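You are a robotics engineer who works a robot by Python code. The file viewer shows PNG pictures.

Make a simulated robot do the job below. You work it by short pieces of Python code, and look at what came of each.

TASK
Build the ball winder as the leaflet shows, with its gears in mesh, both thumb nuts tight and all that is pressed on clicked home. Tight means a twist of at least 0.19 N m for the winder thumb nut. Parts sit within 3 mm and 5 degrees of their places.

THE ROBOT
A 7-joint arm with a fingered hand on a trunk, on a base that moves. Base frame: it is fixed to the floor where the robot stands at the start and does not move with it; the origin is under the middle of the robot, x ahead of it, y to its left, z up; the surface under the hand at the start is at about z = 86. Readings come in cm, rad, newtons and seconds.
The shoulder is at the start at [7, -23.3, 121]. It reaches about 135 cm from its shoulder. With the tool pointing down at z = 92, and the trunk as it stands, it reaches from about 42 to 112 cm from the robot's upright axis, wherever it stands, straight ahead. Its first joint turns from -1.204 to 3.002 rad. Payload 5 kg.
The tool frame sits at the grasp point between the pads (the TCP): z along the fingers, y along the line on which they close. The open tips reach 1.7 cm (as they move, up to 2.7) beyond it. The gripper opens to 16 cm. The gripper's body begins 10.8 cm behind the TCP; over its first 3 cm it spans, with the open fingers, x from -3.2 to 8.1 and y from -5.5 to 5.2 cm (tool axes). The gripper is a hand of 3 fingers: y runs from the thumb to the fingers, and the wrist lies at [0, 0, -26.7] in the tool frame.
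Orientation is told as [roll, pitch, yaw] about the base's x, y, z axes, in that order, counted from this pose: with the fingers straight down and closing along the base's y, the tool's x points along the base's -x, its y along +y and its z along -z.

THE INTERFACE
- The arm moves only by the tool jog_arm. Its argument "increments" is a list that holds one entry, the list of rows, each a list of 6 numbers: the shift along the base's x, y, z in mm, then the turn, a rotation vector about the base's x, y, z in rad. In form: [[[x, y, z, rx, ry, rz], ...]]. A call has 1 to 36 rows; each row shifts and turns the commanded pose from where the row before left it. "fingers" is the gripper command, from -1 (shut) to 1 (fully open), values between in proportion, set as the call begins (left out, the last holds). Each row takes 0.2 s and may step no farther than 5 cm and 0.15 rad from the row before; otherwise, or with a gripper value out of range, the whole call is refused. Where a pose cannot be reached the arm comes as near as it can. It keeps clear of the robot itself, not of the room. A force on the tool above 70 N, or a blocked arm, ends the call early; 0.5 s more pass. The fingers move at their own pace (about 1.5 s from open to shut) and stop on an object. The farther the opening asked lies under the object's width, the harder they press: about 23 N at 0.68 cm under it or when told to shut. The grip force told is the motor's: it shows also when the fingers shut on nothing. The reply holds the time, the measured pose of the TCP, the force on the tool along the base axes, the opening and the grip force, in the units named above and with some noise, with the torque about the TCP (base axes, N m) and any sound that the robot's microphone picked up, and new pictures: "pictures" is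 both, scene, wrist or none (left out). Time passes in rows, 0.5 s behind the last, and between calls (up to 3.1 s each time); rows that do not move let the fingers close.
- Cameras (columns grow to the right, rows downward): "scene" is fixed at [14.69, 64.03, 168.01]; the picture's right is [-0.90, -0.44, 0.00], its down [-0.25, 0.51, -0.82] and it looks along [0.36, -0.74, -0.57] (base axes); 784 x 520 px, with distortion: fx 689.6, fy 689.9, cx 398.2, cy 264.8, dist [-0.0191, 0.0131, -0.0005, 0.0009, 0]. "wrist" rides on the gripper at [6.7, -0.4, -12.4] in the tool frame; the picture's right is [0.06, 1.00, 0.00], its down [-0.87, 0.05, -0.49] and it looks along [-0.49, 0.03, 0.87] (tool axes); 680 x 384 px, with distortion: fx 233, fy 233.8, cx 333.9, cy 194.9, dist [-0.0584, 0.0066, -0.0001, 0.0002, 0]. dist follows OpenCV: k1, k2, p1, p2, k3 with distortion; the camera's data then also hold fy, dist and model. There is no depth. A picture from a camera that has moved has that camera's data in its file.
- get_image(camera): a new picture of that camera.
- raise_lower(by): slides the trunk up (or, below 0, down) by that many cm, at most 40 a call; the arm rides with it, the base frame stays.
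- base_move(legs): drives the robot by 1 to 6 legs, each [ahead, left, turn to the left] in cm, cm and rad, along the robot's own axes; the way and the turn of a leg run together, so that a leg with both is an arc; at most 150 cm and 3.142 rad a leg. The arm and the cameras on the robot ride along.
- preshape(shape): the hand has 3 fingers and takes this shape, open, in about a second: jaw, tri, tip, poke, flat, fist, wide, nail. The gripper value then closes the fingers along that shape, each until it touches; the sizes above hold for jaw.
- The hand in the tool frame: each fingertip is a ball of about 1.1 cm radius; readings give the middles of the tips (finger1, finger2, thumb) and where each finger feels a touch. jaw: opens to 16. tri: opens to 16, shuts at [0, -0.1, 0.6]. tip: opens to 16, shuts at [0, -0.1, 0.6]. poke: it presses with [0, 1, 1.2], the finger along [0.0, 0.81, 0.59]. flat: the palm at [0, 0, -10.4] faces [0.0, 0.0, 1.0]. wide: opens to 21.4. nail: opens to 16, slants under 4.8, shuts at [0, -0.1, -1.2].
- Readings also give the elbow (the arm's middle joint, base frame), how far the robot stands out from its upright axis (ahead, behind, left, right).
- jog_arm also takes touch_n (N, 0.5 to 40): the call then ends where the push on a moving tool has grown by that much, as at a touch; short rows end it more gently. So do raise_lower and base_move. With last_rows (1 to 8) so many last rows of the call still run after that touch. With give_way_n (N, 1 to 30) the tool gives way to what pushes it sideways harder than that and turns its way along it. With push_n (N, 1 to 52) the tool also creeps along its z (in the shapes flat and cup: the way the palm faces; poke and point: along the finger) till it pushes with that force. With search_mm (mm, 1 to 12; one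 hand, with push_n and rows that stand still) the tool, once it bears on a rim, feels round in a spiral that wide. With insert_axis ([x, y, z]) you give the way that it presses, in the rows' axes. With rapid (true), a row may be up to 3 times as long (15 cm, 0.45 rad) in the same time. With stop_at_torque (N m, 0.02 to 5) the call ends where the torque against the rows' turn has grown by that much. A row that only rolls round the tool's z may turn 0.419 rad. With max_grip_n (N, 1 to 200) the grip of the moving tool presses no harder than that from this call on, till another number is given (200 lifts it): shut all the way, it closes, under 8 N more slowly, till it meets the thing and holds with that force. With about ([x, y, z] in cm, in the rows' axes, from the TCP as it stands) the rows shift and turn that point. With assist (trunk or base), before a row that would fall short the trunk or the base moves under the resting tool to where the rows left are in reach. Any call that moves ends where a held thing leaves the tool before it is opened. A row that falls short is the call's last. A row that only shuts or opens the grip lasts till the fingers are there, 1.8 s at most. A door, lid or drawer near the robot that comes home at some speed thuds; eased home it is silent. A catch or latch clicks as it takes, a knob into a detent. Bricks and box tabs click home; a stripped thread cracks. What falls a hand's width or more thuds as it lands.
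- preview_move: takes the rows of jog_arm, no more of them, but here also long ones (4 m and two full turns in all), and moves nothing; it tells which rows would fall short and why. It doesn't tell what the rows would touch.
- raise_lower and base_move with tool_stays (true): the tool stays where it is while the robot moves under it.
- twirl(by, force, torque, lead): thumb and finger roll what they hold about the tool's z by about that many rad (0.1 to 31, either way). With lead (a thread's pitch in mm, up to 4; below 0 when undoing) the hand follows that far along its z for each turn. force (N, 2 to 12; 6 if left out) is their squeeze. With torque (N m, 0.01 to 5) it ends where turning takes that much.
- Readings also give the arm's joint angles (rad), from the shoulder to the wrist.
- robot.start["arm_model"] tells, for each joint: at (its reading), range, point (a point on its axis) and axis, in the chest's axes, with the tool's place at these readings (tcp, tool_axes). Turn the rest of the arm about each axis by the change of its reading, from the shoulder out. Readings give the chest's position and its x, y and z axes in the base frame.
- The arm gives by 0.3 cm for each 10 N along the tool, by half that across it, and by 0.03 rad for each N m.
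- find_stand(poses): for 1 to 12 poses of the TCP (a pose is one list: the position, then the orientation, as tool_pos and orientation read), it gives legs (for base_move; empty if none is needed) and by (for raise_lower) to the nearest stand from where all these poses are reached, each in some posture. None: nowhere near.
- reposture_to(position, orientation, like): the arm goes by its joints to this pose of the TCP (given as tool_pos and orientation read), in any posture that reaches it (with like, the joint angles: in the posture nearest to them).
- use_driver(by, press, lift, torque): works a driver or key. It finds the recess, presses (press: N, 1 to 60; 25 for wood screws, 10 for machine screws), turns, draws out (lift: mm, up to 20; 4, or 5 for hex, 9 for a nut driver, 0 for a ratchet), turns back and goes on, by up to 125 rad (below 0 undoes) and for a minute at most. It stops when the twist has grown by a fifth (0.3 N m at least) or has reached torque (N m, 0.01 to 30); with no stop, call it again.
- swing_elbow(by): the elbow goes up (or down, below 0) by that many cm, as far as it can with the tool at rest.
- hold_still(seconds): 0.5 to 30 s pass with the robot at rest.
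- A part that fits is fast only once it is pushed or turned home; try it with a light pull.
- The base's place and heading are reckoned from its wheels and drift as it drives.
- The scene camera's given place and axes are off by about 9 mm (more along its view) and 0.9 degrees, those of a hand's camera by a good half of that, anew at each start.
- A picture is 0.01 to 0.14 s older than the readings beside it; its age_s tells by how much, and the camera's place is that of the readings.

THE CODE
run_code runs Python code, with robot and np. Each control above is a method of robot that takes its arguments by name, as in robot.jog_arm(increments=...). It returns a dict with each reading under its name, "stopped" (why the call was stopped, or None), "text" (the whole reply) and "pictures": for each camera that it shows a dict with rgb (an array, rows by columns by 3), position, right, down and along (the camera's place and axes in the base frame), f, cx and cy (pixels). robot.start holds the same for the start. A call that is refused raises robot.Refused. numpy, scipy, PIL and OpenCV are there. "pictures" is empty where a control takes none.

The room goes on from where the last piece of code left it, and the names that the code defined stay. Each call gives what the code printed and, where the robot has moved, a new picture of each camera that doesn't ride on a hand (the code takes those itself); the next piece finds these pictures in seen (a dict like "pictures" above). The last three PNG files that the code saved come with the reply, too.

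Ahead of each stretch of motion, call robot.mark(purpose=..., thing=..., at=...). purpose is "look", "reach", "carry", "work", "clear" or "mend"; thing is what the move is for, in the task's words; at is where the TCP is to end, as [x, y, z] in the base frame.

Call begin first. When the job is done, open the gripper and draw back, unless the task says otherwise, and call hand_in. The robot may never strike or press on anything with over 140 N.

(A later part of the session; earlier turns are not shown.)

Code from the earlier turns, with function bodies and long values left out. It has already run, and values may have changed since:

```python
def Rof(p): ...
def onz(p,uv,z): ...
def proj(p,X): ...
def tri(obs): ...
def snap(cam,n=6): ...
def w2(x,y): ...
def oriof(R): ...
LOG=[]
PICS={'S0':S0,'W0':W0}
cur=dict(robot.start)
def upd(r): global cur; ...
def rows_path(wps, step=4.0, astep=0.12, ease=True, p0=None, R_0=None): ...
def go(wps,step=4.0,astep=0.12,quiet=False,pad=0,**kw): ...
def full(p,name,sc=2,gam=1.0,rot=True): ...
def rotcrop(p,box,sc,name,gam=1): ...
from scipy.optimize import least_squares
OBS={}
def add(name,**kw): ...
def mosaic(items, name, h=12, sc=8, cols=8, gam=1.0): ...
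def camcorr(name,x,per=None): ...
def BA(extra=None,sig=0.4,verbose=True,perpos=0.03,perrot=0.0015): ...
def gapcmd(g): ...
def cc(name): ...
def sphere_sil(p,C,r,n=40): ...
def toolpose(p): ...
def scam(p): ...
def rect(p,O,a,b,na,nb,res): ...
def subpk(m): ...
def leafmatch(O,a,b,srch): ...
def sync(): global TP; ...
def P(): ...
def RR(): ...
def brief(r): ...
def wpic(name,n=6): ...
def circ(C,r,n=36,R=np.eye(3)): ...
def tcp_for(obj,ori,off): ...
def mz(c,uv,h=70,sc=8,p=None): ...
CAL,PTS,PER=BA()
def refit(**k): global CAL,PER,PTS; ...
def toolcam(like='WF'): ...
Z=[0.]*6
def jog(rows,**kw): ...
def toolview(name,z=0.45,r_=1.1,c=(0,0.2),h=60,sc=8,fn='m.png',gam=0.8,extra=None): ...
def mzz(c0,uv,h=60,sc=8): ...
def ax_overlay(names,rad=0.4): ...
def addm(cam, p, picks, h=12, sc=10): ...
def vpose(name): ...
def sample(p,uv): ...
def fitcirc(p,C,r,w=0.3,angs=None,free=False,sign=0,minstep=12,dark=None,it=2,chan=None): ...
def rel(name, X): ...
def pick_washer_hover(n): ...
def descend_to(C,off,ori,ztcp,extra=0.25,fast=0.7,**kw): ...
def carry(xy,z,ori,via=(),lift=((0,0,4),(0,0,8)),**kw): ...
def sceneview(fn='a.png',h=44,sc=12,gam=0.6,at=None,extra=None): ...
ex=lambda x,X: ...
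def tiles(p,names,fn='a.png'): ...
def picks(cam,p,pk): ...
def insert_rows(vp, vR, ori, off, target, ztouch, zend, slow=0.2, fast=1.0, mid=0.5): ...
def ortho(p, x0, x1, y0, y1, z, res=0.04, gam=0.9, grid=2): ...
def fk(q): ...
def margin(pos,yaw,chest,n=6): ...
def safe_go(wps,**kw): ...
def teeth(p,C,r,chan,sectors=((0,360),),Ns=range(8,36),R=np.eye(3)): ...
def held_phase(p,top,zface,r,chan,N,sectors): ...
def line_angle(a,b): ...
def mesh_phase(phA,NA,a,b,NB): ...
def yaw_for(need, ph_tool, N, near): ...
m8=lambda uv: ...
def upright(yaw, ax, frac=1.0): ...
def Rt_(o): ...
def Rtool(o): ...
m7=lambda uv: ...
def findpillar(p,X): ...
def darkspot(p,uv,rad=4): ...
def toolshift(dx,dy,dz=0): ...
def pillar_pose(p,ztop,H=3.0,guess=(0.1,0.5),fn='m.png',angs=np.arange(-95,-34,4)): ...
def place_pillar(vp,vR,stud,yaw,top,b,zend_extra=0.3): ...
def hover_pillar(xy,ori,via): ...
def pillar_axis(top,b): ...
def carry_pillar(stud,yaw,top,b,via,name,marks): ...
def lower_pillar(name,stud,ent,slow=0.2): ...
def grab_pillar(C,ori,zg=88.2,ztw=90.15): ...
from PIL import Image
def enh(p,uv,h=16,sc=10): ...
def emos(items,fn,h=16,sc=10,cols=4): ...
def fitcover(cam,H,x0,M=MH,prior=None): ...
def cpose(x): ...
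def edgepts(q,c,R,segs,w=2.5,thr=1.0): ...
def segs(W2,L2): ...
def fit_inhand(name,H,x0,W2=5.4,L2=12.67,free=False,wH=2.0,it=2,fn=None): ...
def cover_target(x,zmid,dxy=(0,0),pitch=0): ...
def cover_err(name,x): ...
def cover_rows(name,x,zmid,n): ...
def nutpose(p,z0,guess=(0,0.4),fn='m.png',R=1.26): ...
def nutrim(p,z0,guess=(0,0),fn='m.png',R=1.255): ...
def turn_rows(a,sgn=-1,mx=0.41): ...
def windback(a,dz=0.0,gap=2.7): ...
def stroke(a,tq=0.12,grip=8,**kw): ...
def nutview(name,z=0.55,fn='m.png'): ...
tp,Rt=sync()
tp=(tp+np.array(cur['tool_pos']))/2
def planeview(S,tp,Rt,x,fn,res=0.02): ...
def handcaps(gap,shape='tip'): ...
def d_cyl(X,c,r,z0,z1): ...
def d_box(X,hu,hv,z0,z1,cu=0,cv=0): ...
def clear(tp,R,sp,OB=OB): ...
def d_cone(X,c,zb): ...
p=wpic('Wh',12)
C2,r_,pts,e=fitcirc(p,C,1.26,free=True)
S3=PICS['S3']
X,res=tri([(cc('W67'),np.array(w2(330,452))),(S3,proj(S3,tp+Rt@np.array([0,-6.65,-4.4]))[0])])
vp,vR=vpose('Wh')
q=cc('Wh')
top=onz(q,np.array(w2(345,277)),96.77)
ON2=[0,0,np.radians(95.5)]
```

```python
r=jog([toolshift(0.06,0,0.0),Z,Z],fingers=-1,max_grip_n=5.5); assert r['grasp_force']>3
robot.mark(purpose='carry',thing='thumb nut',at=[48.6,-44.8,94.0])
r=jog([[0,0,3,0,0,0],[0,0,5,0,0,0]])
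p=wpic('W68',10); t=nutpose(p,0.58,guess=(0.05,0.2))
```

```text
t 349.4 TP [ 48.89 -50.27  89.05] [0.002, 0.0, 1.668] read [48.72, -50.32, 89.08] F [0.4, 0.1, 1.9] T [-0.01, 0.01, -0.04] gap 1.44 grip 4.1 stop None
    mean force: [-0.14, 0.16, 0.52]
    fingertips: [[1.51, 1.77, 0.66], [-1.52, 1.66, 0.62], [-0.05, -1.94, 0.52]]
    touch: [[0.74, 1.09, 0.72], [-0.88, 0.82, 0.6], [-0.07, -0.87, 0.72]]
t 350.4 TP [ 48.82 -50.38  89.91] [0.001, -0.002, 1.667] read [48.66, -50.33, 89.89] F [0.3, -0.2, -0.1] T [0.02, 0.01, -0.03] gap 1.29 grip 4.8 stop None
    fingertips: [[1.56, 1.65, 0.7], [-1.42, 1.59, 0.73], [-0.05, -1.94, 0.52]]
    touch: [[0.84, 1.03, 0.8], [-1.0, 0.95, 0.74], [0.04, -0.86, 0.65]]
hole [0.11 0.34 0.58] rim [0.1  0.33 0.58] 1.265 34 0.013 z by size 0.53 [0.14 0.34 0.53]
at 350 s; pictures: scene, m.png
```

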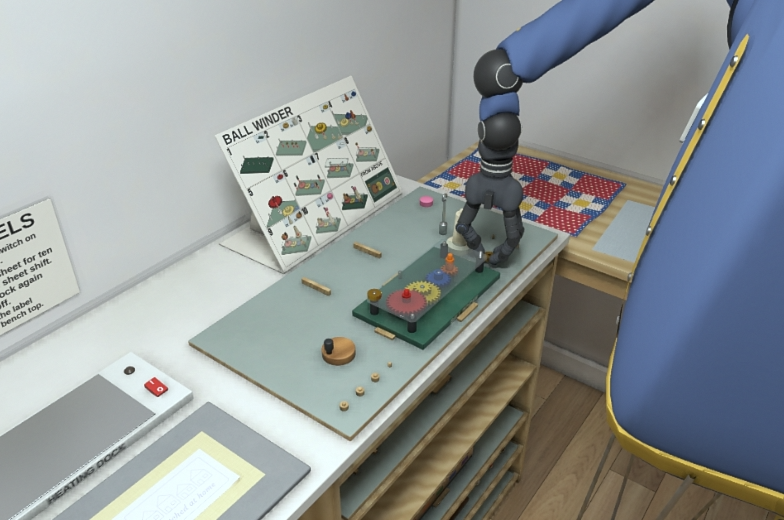

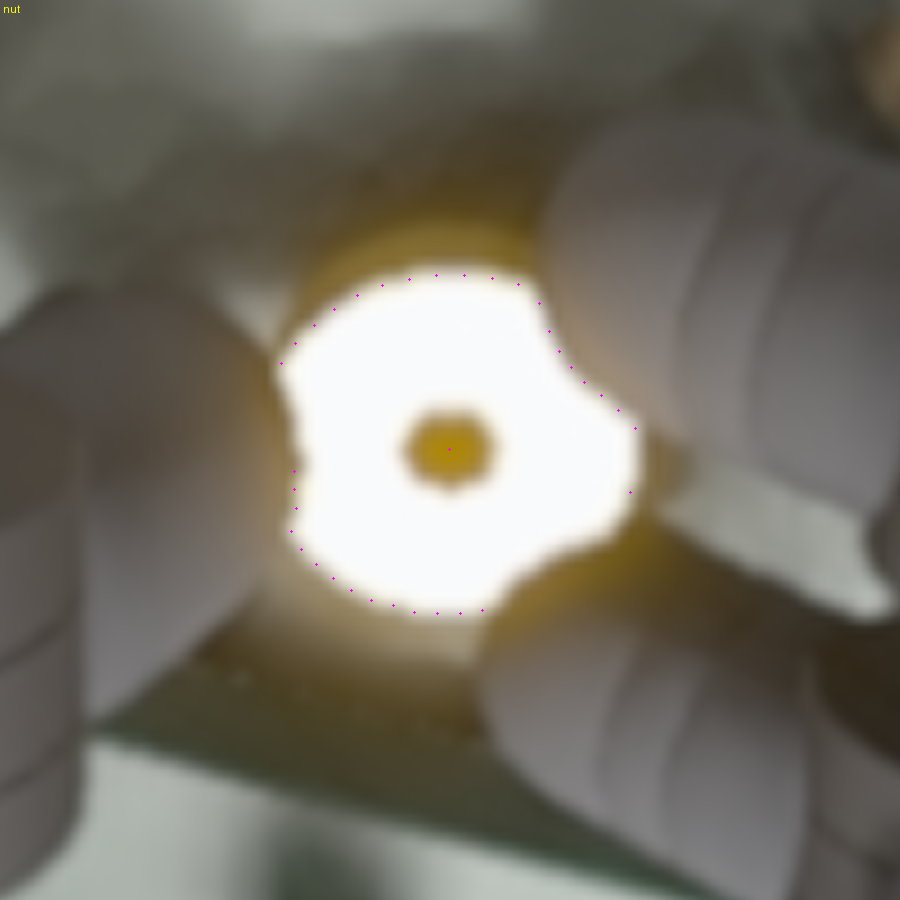

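```python
OBS.pop('nut2',None)
ent=np.array([0.05,0.34,1.9]); g=tcp_for(PTS['sFR'],ON2,ent); p0=P()
safe_go([(p0+[-0.1,0.2,5.5],ON2),(p0+[0,1.5,8.0],ON2),(g+[0,0,2.9],ON2)],step=3.0)
p=wpic('W69',12); t=nutpose(p,0.7,guess=(0.05,0.3))
tiles(p,['sFR','sBR','ax3','ax2','gst','bFR','bBR','conetop','sFL'])
```

```text
t 352.3 TP [ 48.84 -44.48  98.02] [-0.004, 0.006, 1.666] read [48.69, -44.61, 98.08] F [-1.2, 0.2, 0.2] T [0.0, 0.03, 0.01] gap 1.37 grip 5.1 stop None
    fingertips: [[1.56, 1.65, 0.7], [-1.52, 1.61, 0.59], [0.03, -1.91, 0.45]]
    touch: [[0.85, 1.12, 0.78], [-0.9, 0.91, 0.74], [-0.01, -0.93, 0.74]]
hole [0.01 0.36 0.7 ] rim [0.03 0.32 0.7 ] 1.294 27 0.022 z by size 0.38 [0.19 0.34 0.38]
['sFR', 'sBR', 'ax3', 'ax2', 'gst', 'bFR', 'bBR', 'sFL']
at 352 s; pictures: scene, m.png, a.png
```

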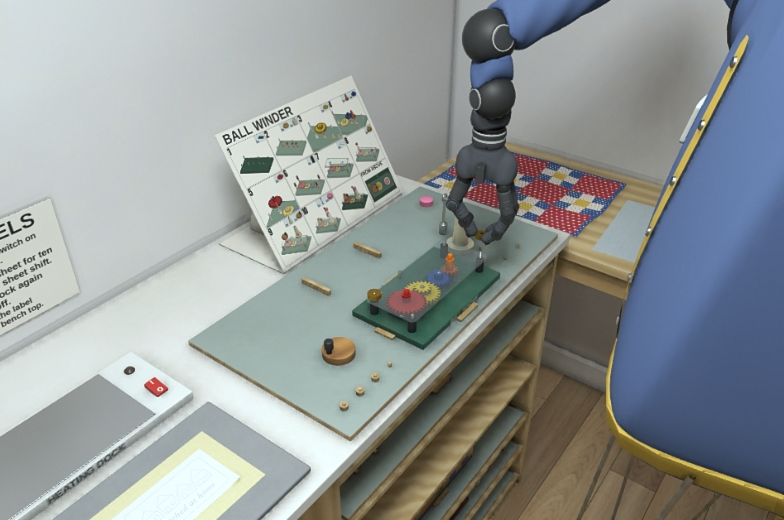

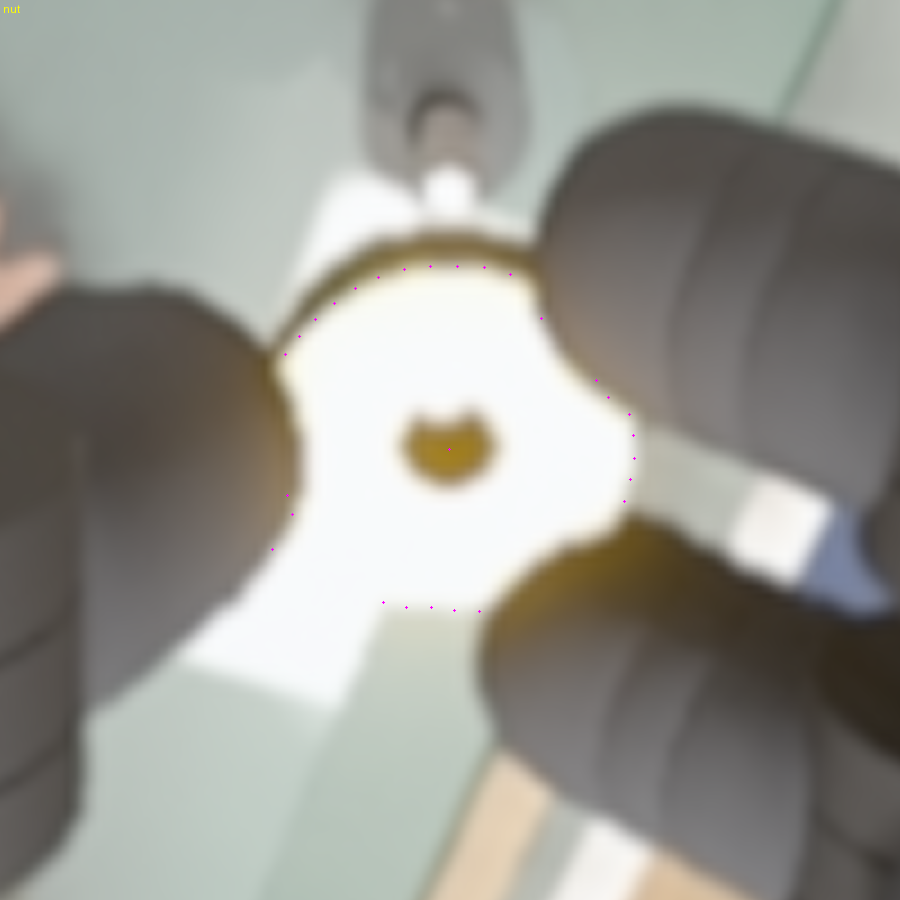

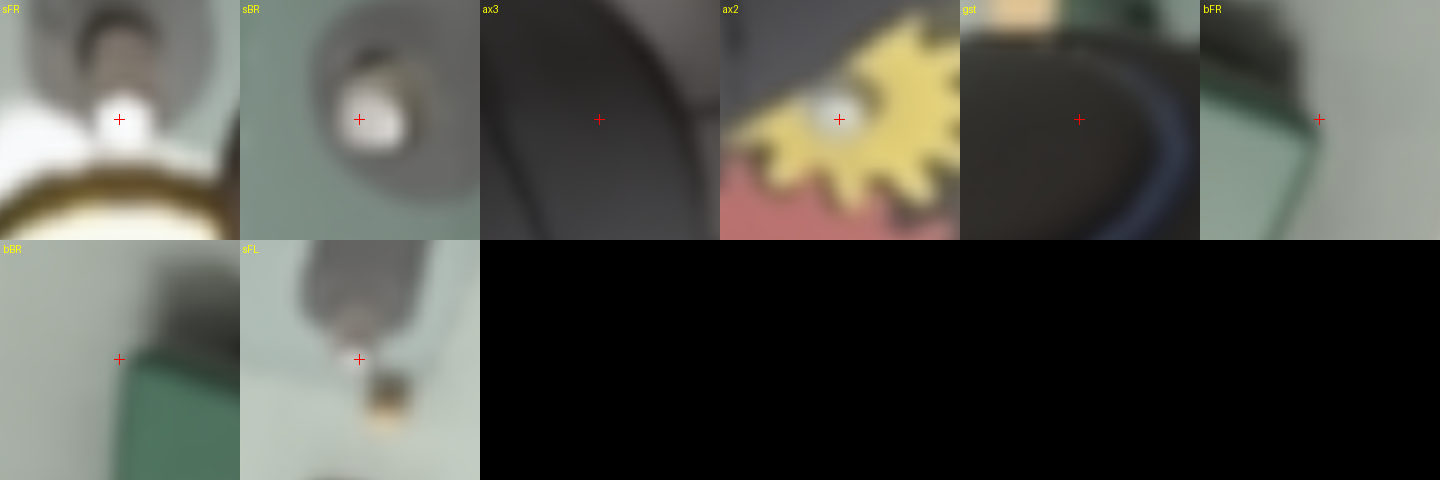

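```python
vp,vR=picks('W69',p,{'sFR':(4,3),'sBR':(11,0),'ax2':(-3,-6),'bFR':(-1,10),'bBR':(8,0),'sFL':(-4,0)})
ent=np.array([0.02,0.34,1.93])
X=(onz(cc('W69'),OBS['sFR']['W69'],PTS['sFR'][2])+PTS['sFR'])/2; print(X,PTS['sFR'],vp)
rows=insert_rows(vp,vR,vR,ent,X,PTS['sFR'][2]+ent[2],PTS['sFR'][2]+ent[2]-1.35,slow=0.15,mid=0.15)
r=jog(rows,touch_n=2.2)
nutview('W70',z=0.7);
```

```text
W69 res {'sFR': [-0.1, 0.0], 'sBR': [-0.2, -0.0], 'ax2': [0.2, 0.3], 'bFR': [0.2, -0.2], 'bBR': [0.1, 0.0], 'sFL': [-0.0, -0.2]}
[ 48.51 -44.83  93.31] [ 48.51 -44.82  93.31] [ 48.85 -44.5   98.06]
shift [-0.02 -0.26 -2.82]
t 355.9 TP [ 48.78 -44.85  94.63] [-0.003, 0.006, 1.668] read [48.82, -44.96, 94.63] F [0.9, 1.0, 1.5] T [-0.02, -0.01, -0.01] gap 1.3 grip 4.6 stop stopped in row 14: the force on the tool changed by as much as was asked; the commanded pose now lies on the row's line, as far along as the tool got
    fingertips: [[1.55, 1.48, 0.48], [-1.49, 1.49, 0.62], [0.0, -1.7, 0.39]]
    touch: [[0.94, 0.91, 1.07], [-0.99, 1.01, 1.0], [0.0, -0.88, 1.09]]
    stopped in row 14: the force on the tool changed by as much as was asked; the commanded pose now lies on the row's line, as far along as the tool got
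at 356 s; pictures: scene, m.png
```

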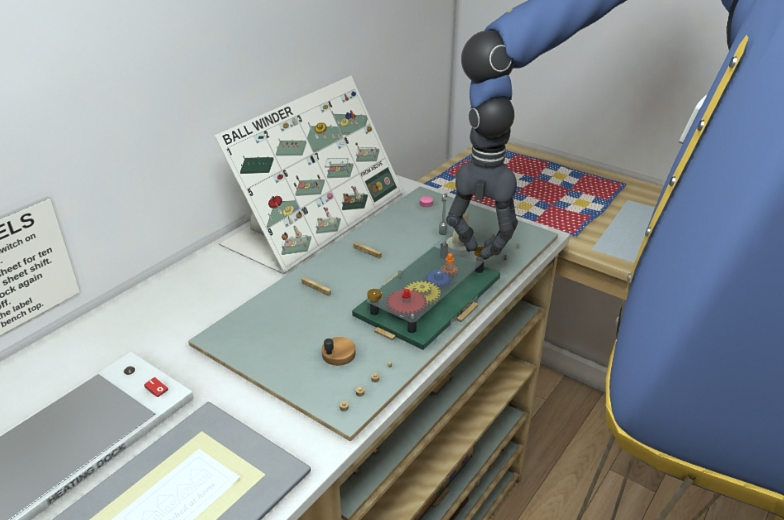

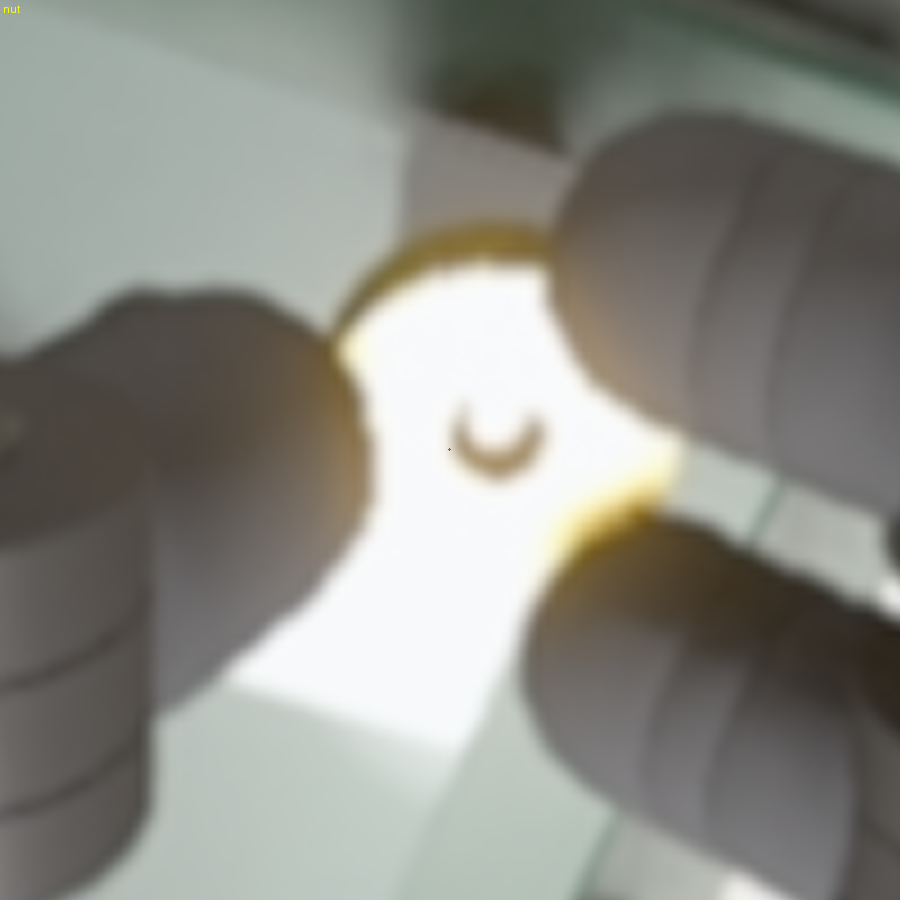

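```python
robot.mark(purpose='work',thing='thumb nut',at=[48.5,-44.8,93.9])
cw,ccw=cur["joints allow a turn about the tool's z of"]; print(cw,ccw)
a=-ccw-0.35
sh=toolshift(-0.03,0.31,0.0)
rows=[Z,[sh[0],sh[1],-3.5,0,0,0.1],[0,0,-3,0,0,0.14]]+turn_rows(a-0.24,+1)
r=jog(rows,fingers=gapcmd(2.8),max_grip_n=200)
print(cur["joints allow a turn about the tool's z of"])
p=wpic('W71',12); C=nutrim(p,0.45,fn='a.png')
```

```text
3.84 -2.094
t 358.8 TP [ 48.5  -44.73  93.92] [-0.006, 0.002, -2.87] read [48.51, -45.15, 93.82] F [0.0, 0.8, 1.0] T [-0.01, 0.0, 0.0] gap 2.87 grip 0.1 stop None
    fingertips: [[1.51, 2.4, 0.62], [-1.45, 2.37, 0.66], [0.03, -2.57, 0.45]]
[5.585, -0.349]
rim [-0.04  0.12  0.45] 1.231 34 0.004 z by size 0.69 [-0.17  0.13  0.69]
at 359 s; pictures: scene, a.png
```

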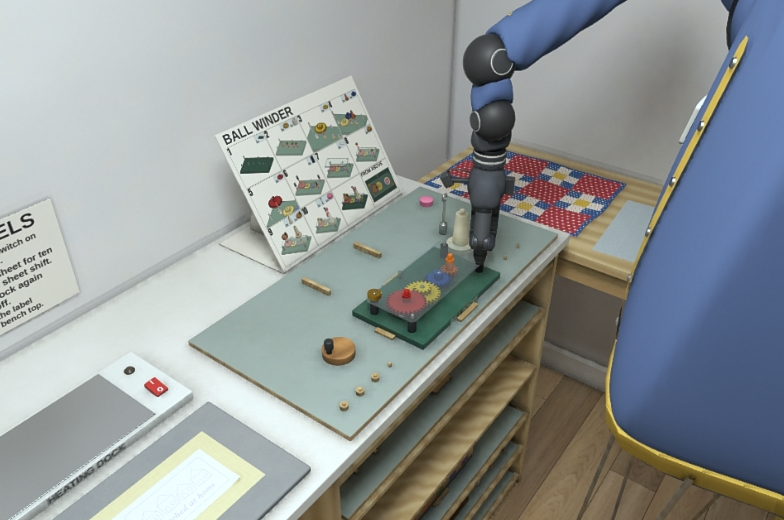

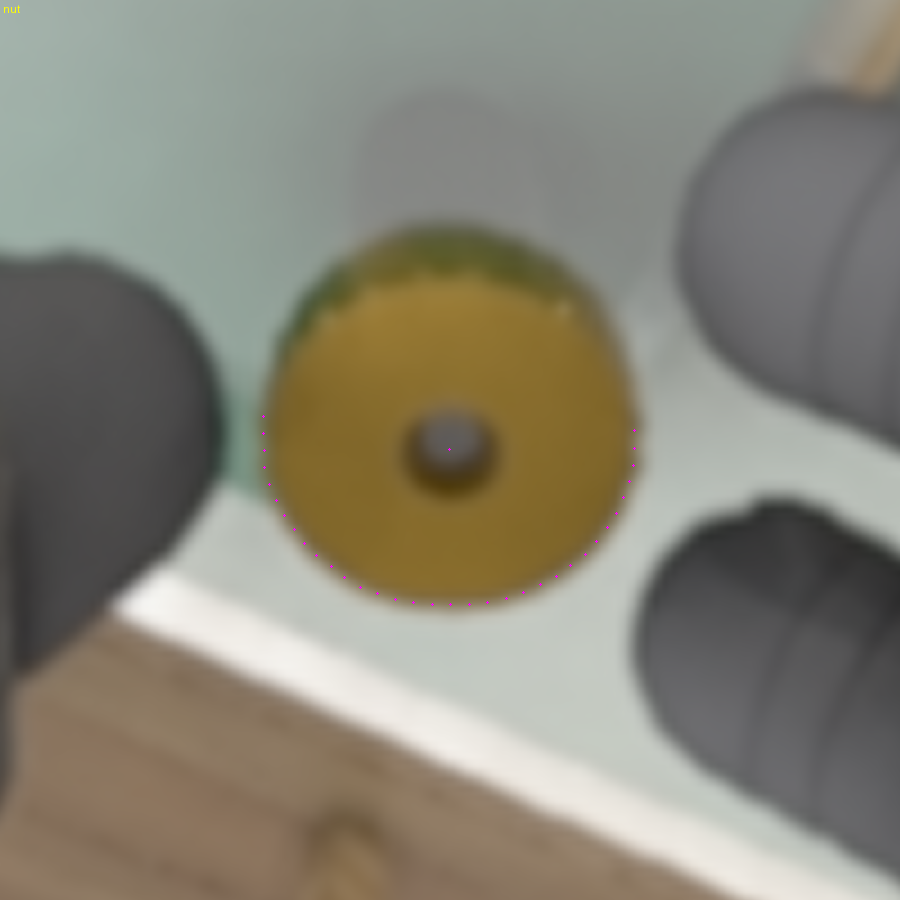

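```python
r=jog([toolshift(-0.06,0.06,0.0),Z]+turn_rows(5.4),fingers=-1,max_grip_n=7,stop_at_torque=0.1,push_n=2)
assert r['stopped'] is None
r=windback(5.4,0.08,gap=2.8)
p=wpic('W72',12); C=nutrim(p,0.5,fn='a.png')
```

```text
t 365.9 TP [ 48.26 -44.8   93.63] [-0.013, 0.009, -1.994] read [48.14, -44.97, 93.71] F [-6.2, 0.4, 2.6] T [0.06, -0.3, 0.01] gap 0.9 grip 6.6 stop None
    fingertips: [[1.52, 1.0, 0.61], [-1.53, 0.49, 0.37], [-0.02, -1.85, 0.33]]
    touch: [[1.05, 0.74, 0.6], [-1.04, 0.55, 0.35], [0.01, -1.13, 0.43]]
t 370.4 TP [ 48.7  -44.39  93.93] [-0.015, 0.015, -2.878] read [48.76, -44.43, 93.97] F [6.8, 16.7, 1.7] T [0.15, -0.03, -0.38] gap 3.33 grip 0.1 stop None
    fingertips: [[1.52, 2.54, 0.57], [-1.55, 2.48, 0.6], [-0.01, -3.59, 0.61]]
    touch: [-, -, [-0.19, -3.09, 0.67]]
Traceback (most recent call last):
  File "code149", line 4, in <module>
    p=wpic('W72',12); C=nutrim(p,0.5,fn='a.png')
                        ~~~~~~^^^^^^^^^^^^^^^^^^
  File "code126", line 11, in nutrim
    C,r_,pts,e=fitcirc(q,[guess[0],guess[1],z0],R,free=True,w=0.45,minstep=25,chan=(1,0,-1),sign=-1,it=3,angs=np.radians(np.arange(80,281,6)))
               ~~~~~~~^^^^^^^^^^^^^^^^^^^^^^^^^^^^^^^^^^^^^^^^^^^^^^^^^^^^^^^^^^^^^^^^^^^^^^^^^^^^^^^^^^^^^^^^^^^^^^^^^^^^^^^^^^^^^^^^^^^^^^^^
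  File "code27", line 20, in fitcirc
    s=least_squares(lambda x:np.hypot(*(pts[:,:2]-x[:2]).T)-(x[2] if free else r),[C[0],C[1],r][:3 if free else 2],loss='cauchy',f_scale=0.03)
  File "code27", line 20, in <lambda>
    s=least_squares(lambda x:np.hypot(*(pts[:,:2]-x[:2]).T)-(x[2] if free else r),[C[0],C[1],r][:3 if free else 2],loss='cauchy',f_scale=0.03)
                                        ~~~^^^^^^
IndexError: too many indices for array: array is 1-dimensional, but 2 were indexed
at 371 s; pictures: scene
```

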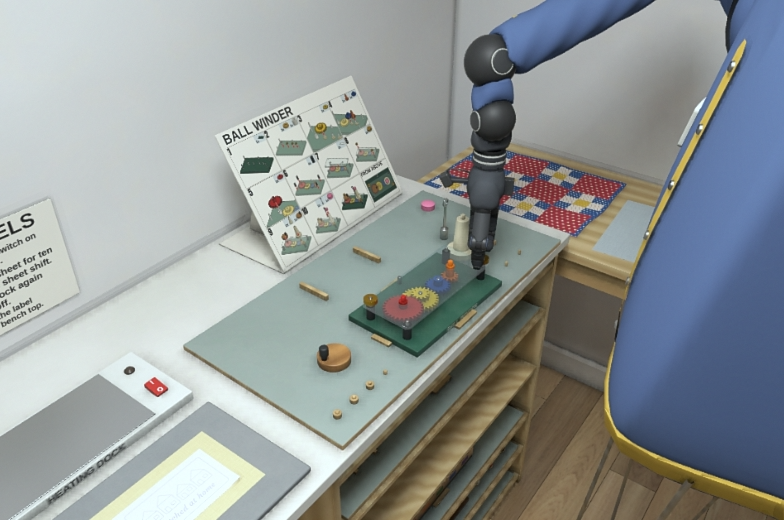

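```python
Image.fromarray(np.clip(255*(np.clip(p['rgb'],0,255)/255)**0.7,0,255).astype(np.uint8)).resize((1360,768),Image.BICUBIC).save('a.png')
S=sceneview('b.png',h=75,sc=7,gam=0.8,at=np.array([52,-44,92])); PICS['S4']=S
for l in LOG[-3:]: print(l['text'][:700],'\n')
```

```text
clock: 358.8
tool_pos: [48.51, -45.15, 93.82]
orientation: [-0.007, 0.001, -2.87]
contact_force: [0.0, 0.8, 1.0]
torque: [-0.01, 0.0, 0.0]
finger_gap: 2.87
grasp_force: 0.1
shape: tip
fingertips: [[1.51, 2.4, 0.62], [-1.45, 2.37, 0.66], [0.03, -2.57, 0.45]]
joint angles: [1.635, 1.278, -2.157, 2.208, -1.124, -0.288, -2.555]
elbow: [26.14, -76.0, 148.78]
joints allow a turn about the tool's z of: [5.585, -0.349]
trunk travel left (down, up): [-88.5, 5.5]
robot x, y, heading: [-0.21, -0.41, 0.002]
stands out: [58.1, 28.0, 28.0, 86.3]
chest position: [0.43, -0.89, 149.34]
chest axes: [[1.0, 0.0, -0.0028], [0.0, 1.0, 0.0056], [0.0028, -0.0056, 1.0]] 

clock: 365.9
tool_pos: [48.14, -44.97, 93.71]
orientation: [-0.012, 0.007, -1.993]
contact_force: [-6.2, 0.4, 2.6]
torque: [0.06, -0.3, 0.01]
finger_gap: 0.9
grasp_force: 6.6
shape: tip
fingertips: [[1.52, 1.0, 0.61], [-1.53, 0.49, 0.37], [-0.02, -1.85, 0.33]]
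touch: [[1.05, 0.74, 0.6], [-1.04, 0.55, 0.35], [0.01, -1.13, 0.43]]
joint angles: [1.283, 1.318, -1.735, 2.197, -1.243, -0.305, 2.827]
elbow: [23.42, -76.95, 144.05]
joints allow a turn about the tool's z of: [0.175, -5.76]
trunk travel left (down, up): [-88.5, 5.5]
robot x, y, heading: [-0.21, -0.41, 0.002]
stands out: [58.2, 28.0, 28.0, 86.3]
chest position: [0.29, -0.81, 149.43]
chest axes: [[1.0, 0.0, -0.0021], [0.0, 1.0, 0.0056], 

clock: 370.4
tool_pos: [48.76, -44.43, 93.97]
orientation: [-0.015, 0.015, -2.877]
contact_force: [6.8, 16.7, 1.7]
torque: [0.15, -0.03, -0.38]
finger_gap: 3.33
grasp_force: 0.1
shape: tip
fingertips: [[1.52, 2.54, 0.57], [-1.55, 2.48, 0.6], [-0.01, -3.59, 0.61]]
touch: [-, -, [-0.19, -3.09, 0.67]]
joint angles: [1.381, 1.319, -1.845, 2.21, -1.201, -0.307, -2.569]
elbow: [24.07, -76.86, 144.89]
joints allow a turn about the tool's z of: [5.585, -0.349]
trunk travel left (down, up): [-88.4, 5.6]
robot x, y, heading: [-0.22, -0.39, 0.002]
stands out: [57.9, 28.0, 28.0, 86.2]
chest position: [0.45, -0.49, 149.12]
chest axes: [[1.0, 0.0003, -0.0032], [-0.0003, 1.0, 0.0039], [0.0032, -0.0039, 1.0
at 371 s; pictures: a.png, b.png
```

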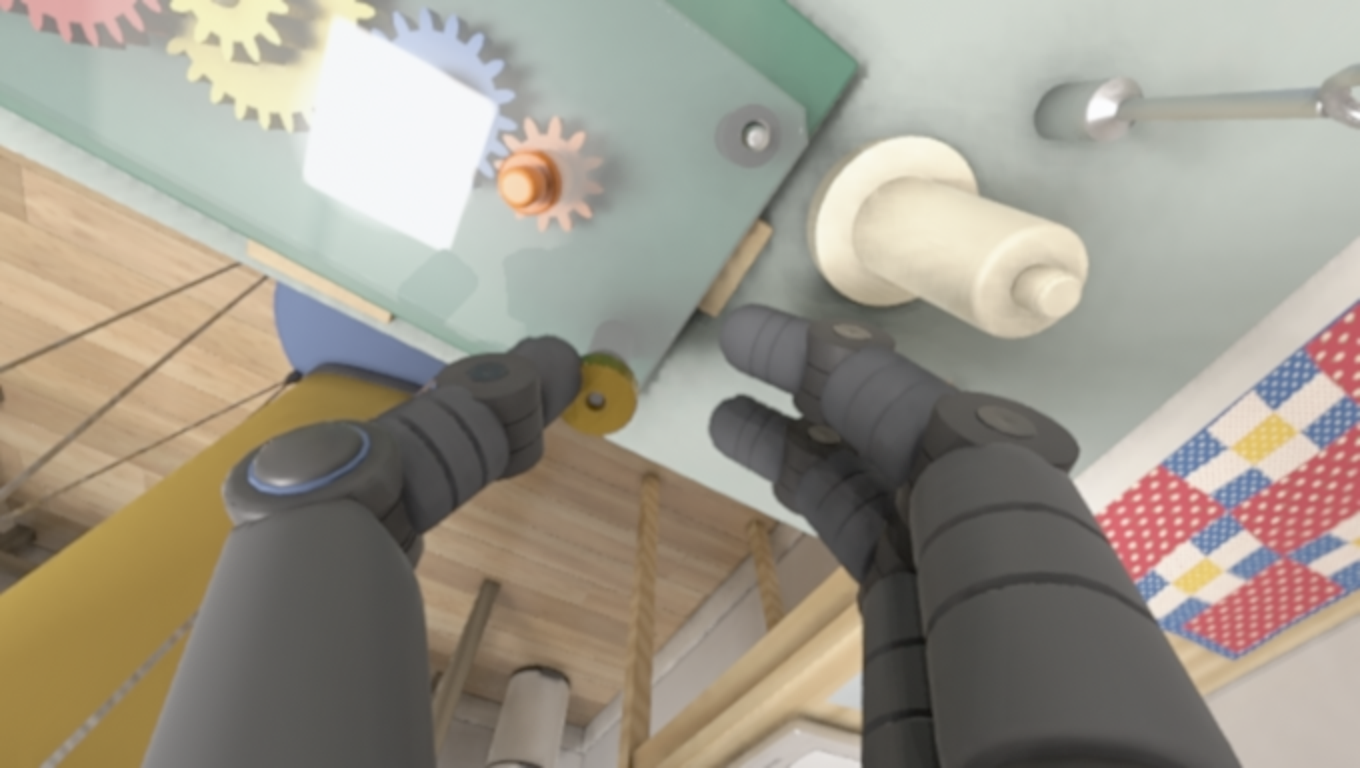

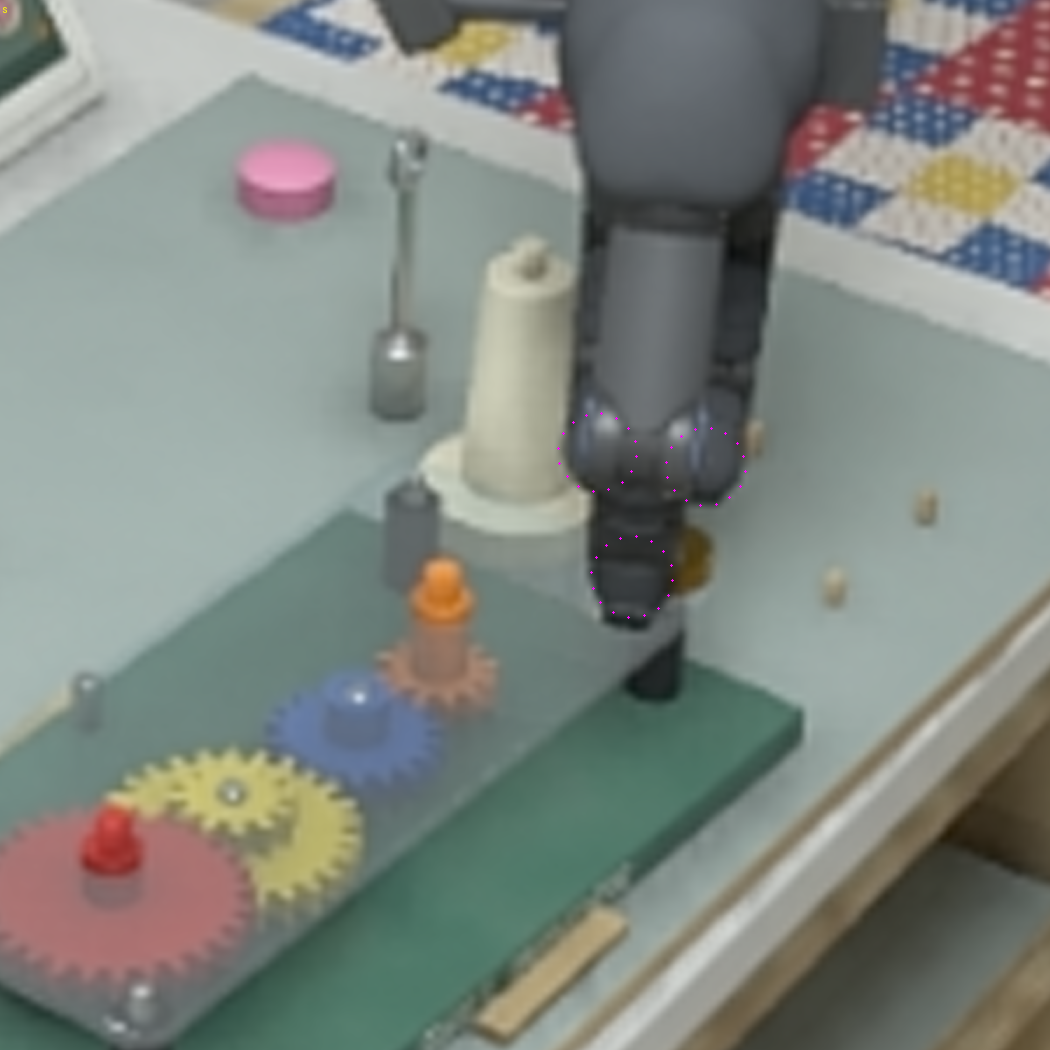

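```python
q=cc('W72'); Xn=onz(q,np.array(w2(596,400)),93.5); print(Xn,P(),cur['tool_pos'])
robot.mark(purpose='mend',thing='thumb nut',at=[float(Xn[0]),float(Xn[1]),94.0])
cmd=np.array([48.45,-44.9]); d=(Xn[:2]-cmd)*10; print(d)
r=jog([[d[0]*0.25,d[1]*0.25,3,0,0,0],[d[0]*0.4,d[1]*0.4,0,0,0,0],[d[0]*0.3,d[1]*0.3,0,0,0,0]])
p=wpic('W73',12)
Image.fromarray(np.clip(255*(np.clip(p['rgb'],0,255)/255)**0.8,0,255).astype(np.uint8)).resize((1360,768),Image.BICUBIC).save('a.png')
```

```text
[ 47.46 -42.64  93.5 ] [ 48.69 -44.39  93.92] [48.76, -44.43, 93.97]
[-9.89 22.59]
t 371.6 TP [ 47.53 -42.75  94.06] [-0.006, 0.005, -2.87] read [47.52, -42.88, 94.0] F [-0.3, 5.7, -0.5] T [0.07, -0.02, -0.04] gap 2.59 grip 0.0 stop None
    fingertips: [[1.52, 2.54, 0.57], [-1.55, 2.48, 0.6], [-0.06, -1.93, 0.27]]
    touch: [-, -, [-0.18, -1.28, 0.63]]
at 372 s; pictures: scene, a.png
```

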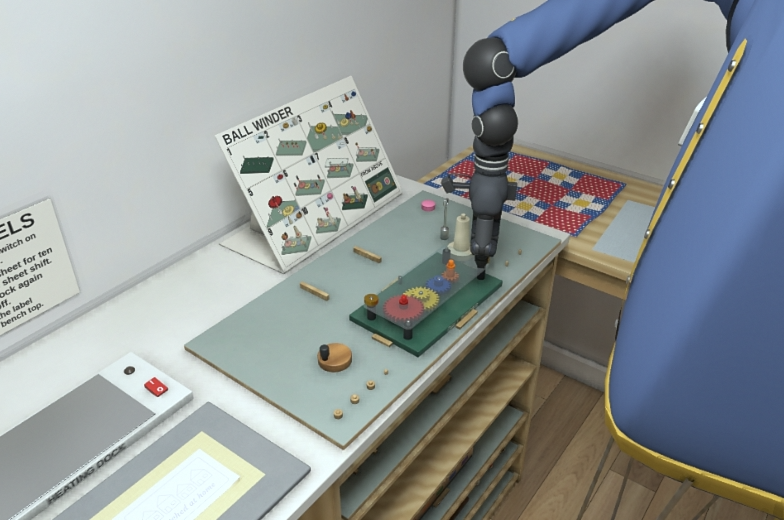

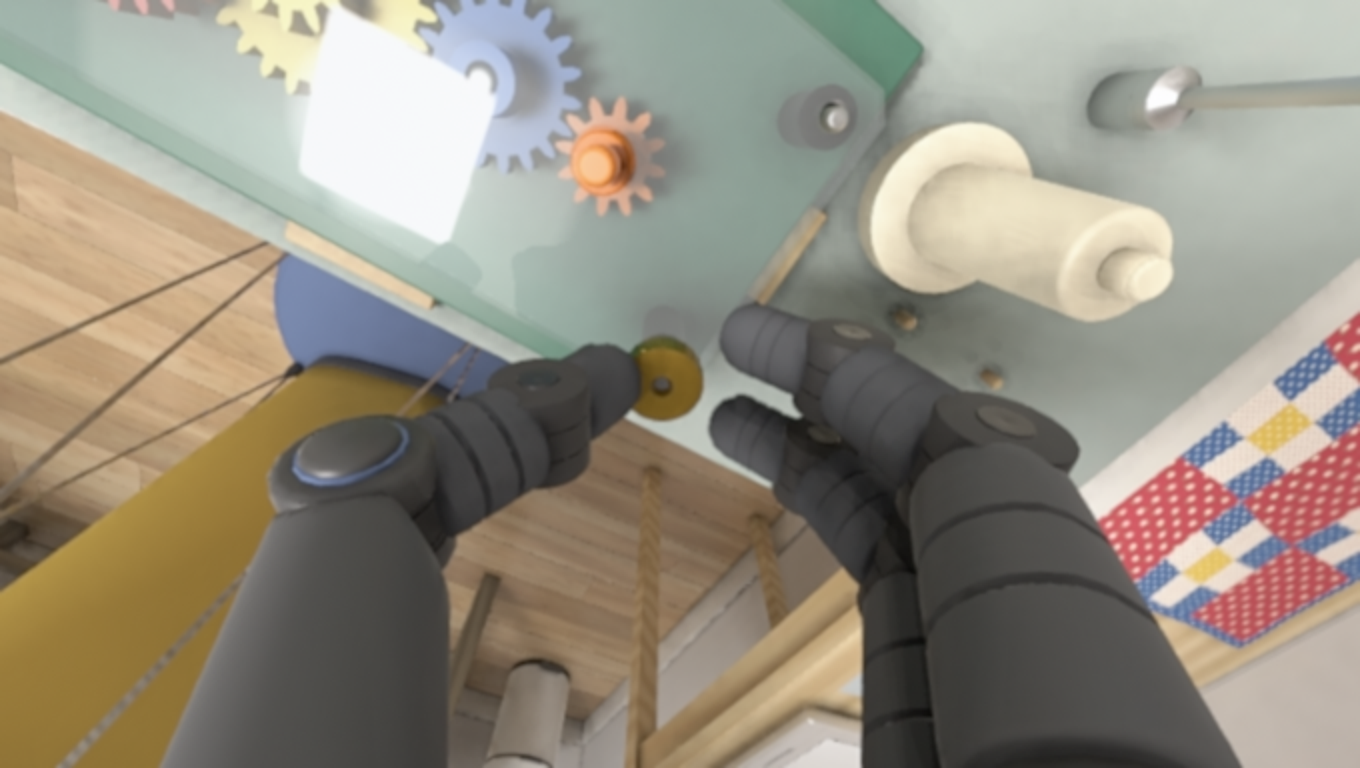

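```python
r=jog([Z,Z],fingers=gapcmd(3.3))
p=wpic('W74',12); C=nutrim(p,0.55,fn='m.png')
PTS_old={k:v.copy() for k,v in PTS.items()}
obs={'sBR':(835,118),'bBR':(923,47),'conetop':(1152,277),'ax3':(482,82)}
emos([(p,np.array(w2(*v)),k) for k,v in obs.items()]+[(p,np.array(w2(597,163)),'otop'),(p,np.array(w2(662,385)),'sFR')],'a.png',h=16,sc=10,cols=3)
```

```text
t 372.9 TP [ 47.6  -42.63  94.02] [-0.007, 0.003, -2.869] read [47.55, -42.94, 94.09] F [-0.3, 1.1, 0.5] T [0.01, 0.02, -0.02] gap 3.31 grip 0.1 stop None
    mean force: [-0.14, -0.01, 0.22]
    fingertips: [[1.48, 2.73, 0.65], [-1.54, 2.75, 0.65], [0.0, -2.82, 0.36]]
rim [-0.2  -0.07  0.55] 1.223 34 0.003 z by size 0.87 [-0.38 -0.07  0.87]
at 373 s; pictures: scene, m.png, a.png
```

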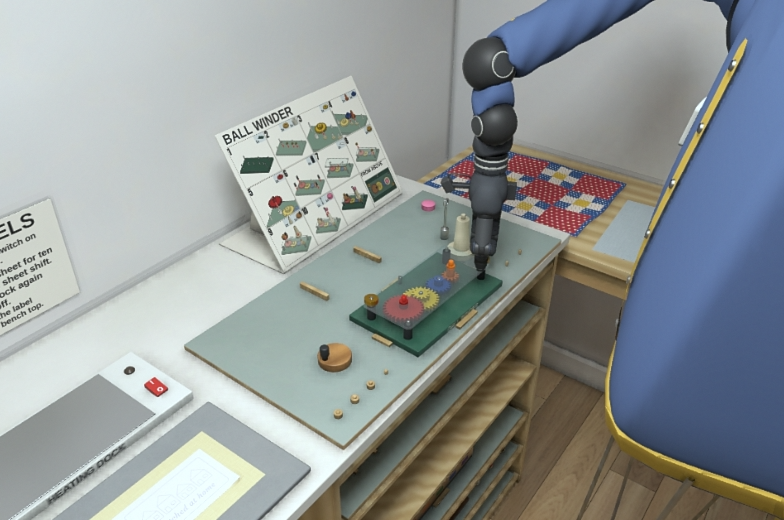

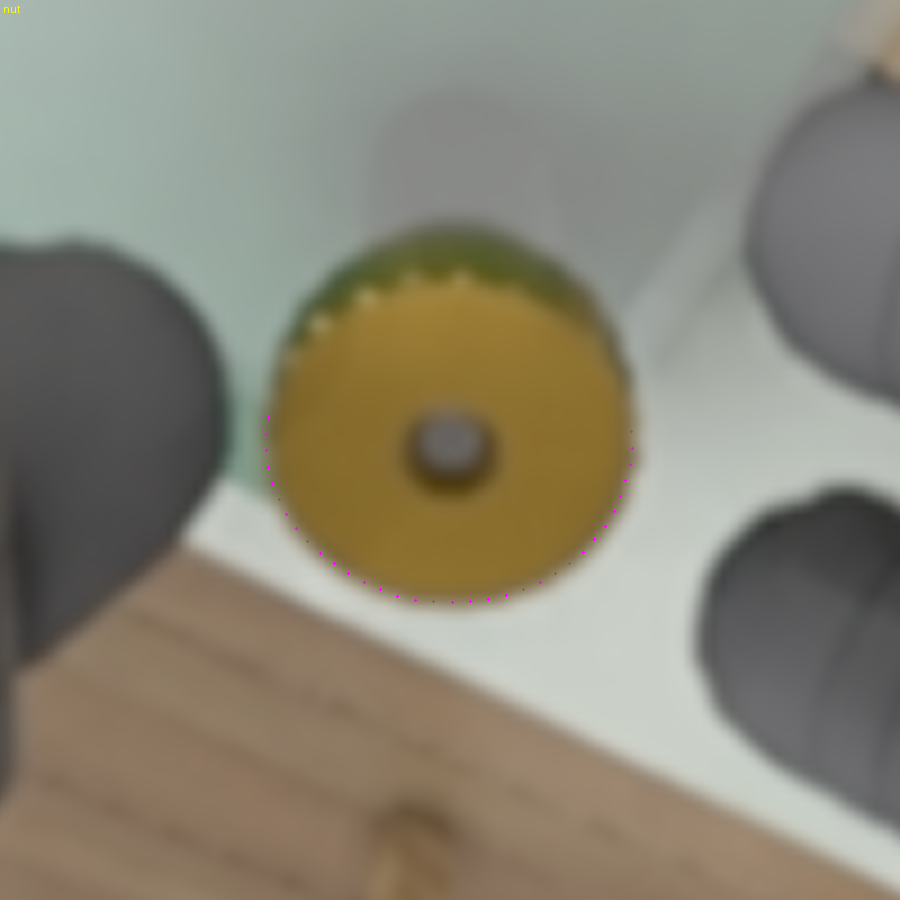

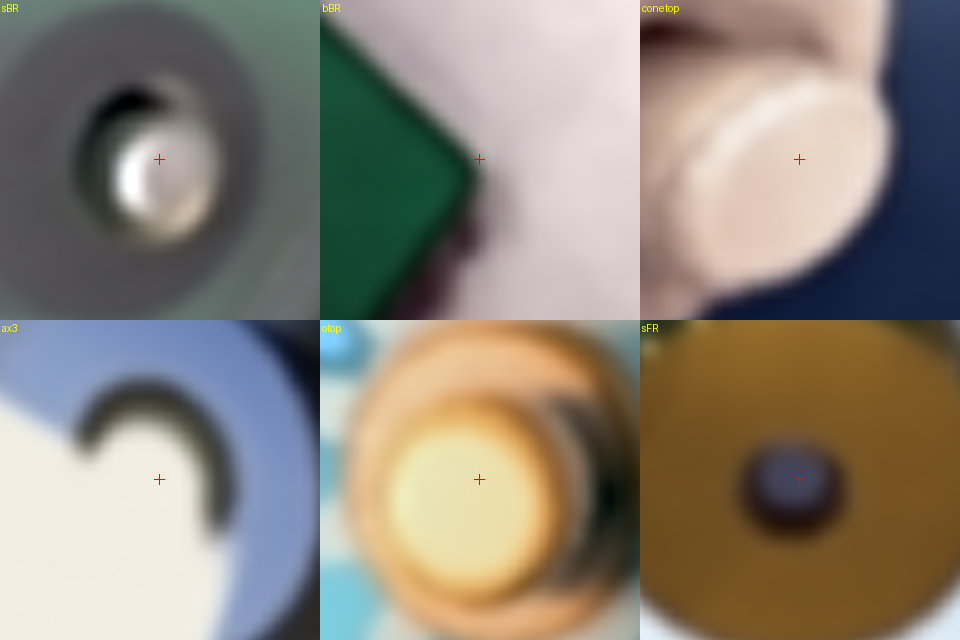

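```python
import cv2
S5=scam(snap('scene',12)); PICS['S5']=S5; S3=PICS['S3']
PTS['otop']=np.array([53.41,-41.08,93.25]); PTS['rtop']=np.array([*PTS['ax1'][:2],93.25]); PTS_old['otop']=PTS['otop'].copy(); PTS_old['rtop']=PTS['rtop'].copy()
wobs={'sBR':np.array(w2(835,118))+(0.7,1.9),'bBR':np.array(w2(923,47))+(0.2,1.0),'otop':np.array(w2(597,163))+(-1.5,2.2),'sFR':np.array(w2(662,385))+(-0.6,0.2),'conetop':np.array(w2(1152,277))+(-0.8,2.8)}
def match(A,B,uv,h=9,s=14):
    a=cv2.resize(A['rgb'].astype(np.float32),None,fx=4,fy=4,interpolation=cv2.INTER_CUBIC); b=cv2.resize(B['rgb'].astype(np.float32),None,fx=4,fy=4,interpolation=cv2.INTER_CUBIC)
    x,y=np.round(np.array(uv)*4).astype(int); T=a[y-4*h:y+4*h,x-4*h:x+4*h]; W=b[y-4*(h+s):y+4*(h+s),x-4*(h+s):x+4*(h+s)]
    m=cv2.matchTemplate(W,T,cv2.TM_CCOEFF_NORMED); _,v,_,l=cv2.minMaxLoc(m); return np.array(uv)+(np.array(l)-4*s)/4,v
sobs=[]
for X in [PTS_old['knob'],np.array([69.8,-67.15,88.4]),PTS_old['w1'],PTS_old['w3'],np.array([44.53,-58.53,88.1]),np.array([75,-27.3,88.35])]:
    u=proj(S3,X)[0]; u2,v=match(S3,S5,u,h=7); sobs.append((X,u2)); print(np.round(X,1),np.round(u2-u,2),round(v,2))
def Tf(X,t):
    c,s=np.cos(t[2]),np.sin(t[2]); X=np.array(X,float); d=X[:2]-[55,-35]; return np.array([55+t[0]+c*d[0]-s*d[1],-35+t[1]+s*d[0]+c*d[1],X[2]])
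q=cc('W74')
f=lambda t:np.concatenate([(proj(q,Tf(PTS_old[k],t))[0]-u)*0.5 for k,u in wobs.items()]+[proj(S5,Tf(X,t))[0]-u for X,u in sobs])
s=least_squares(f,[-1,2,0],loss='soft_l1'); TT=s.x; print(TT,np.degrees(TT[2]),np.round(s.fun,1))
for k in ['tBL','tFL','tBR']: print(k,np.round(Tf(PTS_old[k],TT)-PTS_old[k],2))
```

```text
[ 62.8 -10.5  91.3] [-4.25  6.25] 1.0
[ 69.8 -67.2  88.4] [1.75 4.25] 0.98
[55.1 -1.8 88.5] [-6.  8.] 0.97
[53.6 -9.7 88.5] [-4.5   7.75] 0.98
[ 44.5 -58.5  88.1] [1.75 6.5 ] 0.72
[ 75.  -27.3  88.4] [-1.5  5. ] 0.99
[-0.74  1.91 -0.02] -1.1996126788517174 [ 0.1 -3.2  0.4 -2.9  0.1  0.1  1.7 -1.2 -2.3  2.8  0.1  0.4  1.   0.2  0.2  0.2  0.2  0.1  0.8 -0.   0.1 -0.1]
tBL [-0.1   1.23  0.  ]
tFL [0.05 1.98 0.  ]
tBR [-1.58  1.51  0.  ]
at 373 s; pictures: none, as the robot has not moved
```

```python
s=least_squares(lambda t:np.concatenate([proj(S5,Tf(X,t))[0]-u for X,u in sobs]),[-1,2,0],loss='soft_l1'); TT=s.x; print('tray',TT,np.degrees(TT[2]),np.round(s.fun,1))
bobs=[]
for X in [PTS_old['rtop']-[0,0,0.5],np.array([*PTS_old['sFL'][:2],90.0]),PTS_old['bFL'],PTS_old['ax2'],PTS_old['otop']-[0,0,0.7],PTS_old['bFR']]:
    u=proj(S3,X)[0]; u2,v=match(S3,S5,u,h=5); bobs.append((X,u2)); print(np.round(X,1),np.round(u2-u,2),round(v,2))
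wk=['sBR','bBR','otop','sFR']
s=least_squares(lambda t:np.concatenate([proj(S5,Tf(X,t))[0]-u for X,u in bobs]),[-1,2,0],loss='soft_l1'); print('base by scene',s.x,np.degrees(s.x[2]),np.round(s.fun,1))
s=least_squares(lambda t:np.concatenate([proj(q,Tf(PTS_old[k],t))[0]-wobs[k] for k in wk]),[-1,2,0]); print('base by wrist',s.x,np.degrees(s.x[2]),np.round(s.fun,1))
for k in wobs: print(k,onz(q,wobs[k],PTS_old[k][2]),Tf(PTS_old[k],TT))
```

```text
tray [-0.64  1.89 -0.02] -1.0588145525609667 [-0.1  0.3  0.3  0.   0.1  0.   0.  -0.1  0.1 -0.3 -0.4 -0.2]
[ 56.  -26.9  92.8] [-2.5   5.75] 0.92
[ 52.6 -22.2  90. ] [-4.    7.25] 0.99
[ 49.3 -19.6  88.6] [-4.75  7.5 ] 0.98
[ 55.1 -31.9  91.3] [-1.  6.] 0.87
[ 53.4 -41.1  92.6] [1.  6.5] 0.97
[ 44.5 -46.1  88.6] [2.25 7.75] 0.99
base by scene [-0.74  1.86 -0.05] -2.599663582091526 [ 0.1  0.3  0.1 -0.5 -0.1 -0.1 -0.1  0.2  0.1 -0.1 -0.2  0.2]
base by wrist [-0.61  1.87 -0.05] -2.982160603986732 [-0.2 -1.1  0.8  0.8 -0.4  1.1 -0.1 -0.9]
sBR [ 55.54 -44.56  92.27] [ 55.94 -44.45  92.27]
bBR [ 58.69 -47.16  88.77] [ 59.11 -47.06  88.77]
otop [ 52.54 -39.13  93.25] [ 52.66 -39.16  93.25]
sFR [ 47.34 -42.63  93.31] [ 47.69 -42.82  93.31]
conetop [ 54.84 -50.98  96.63] [ 54.73 -51.    96.63]
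at 373 s; pictures: none, as the robot has not moved
```

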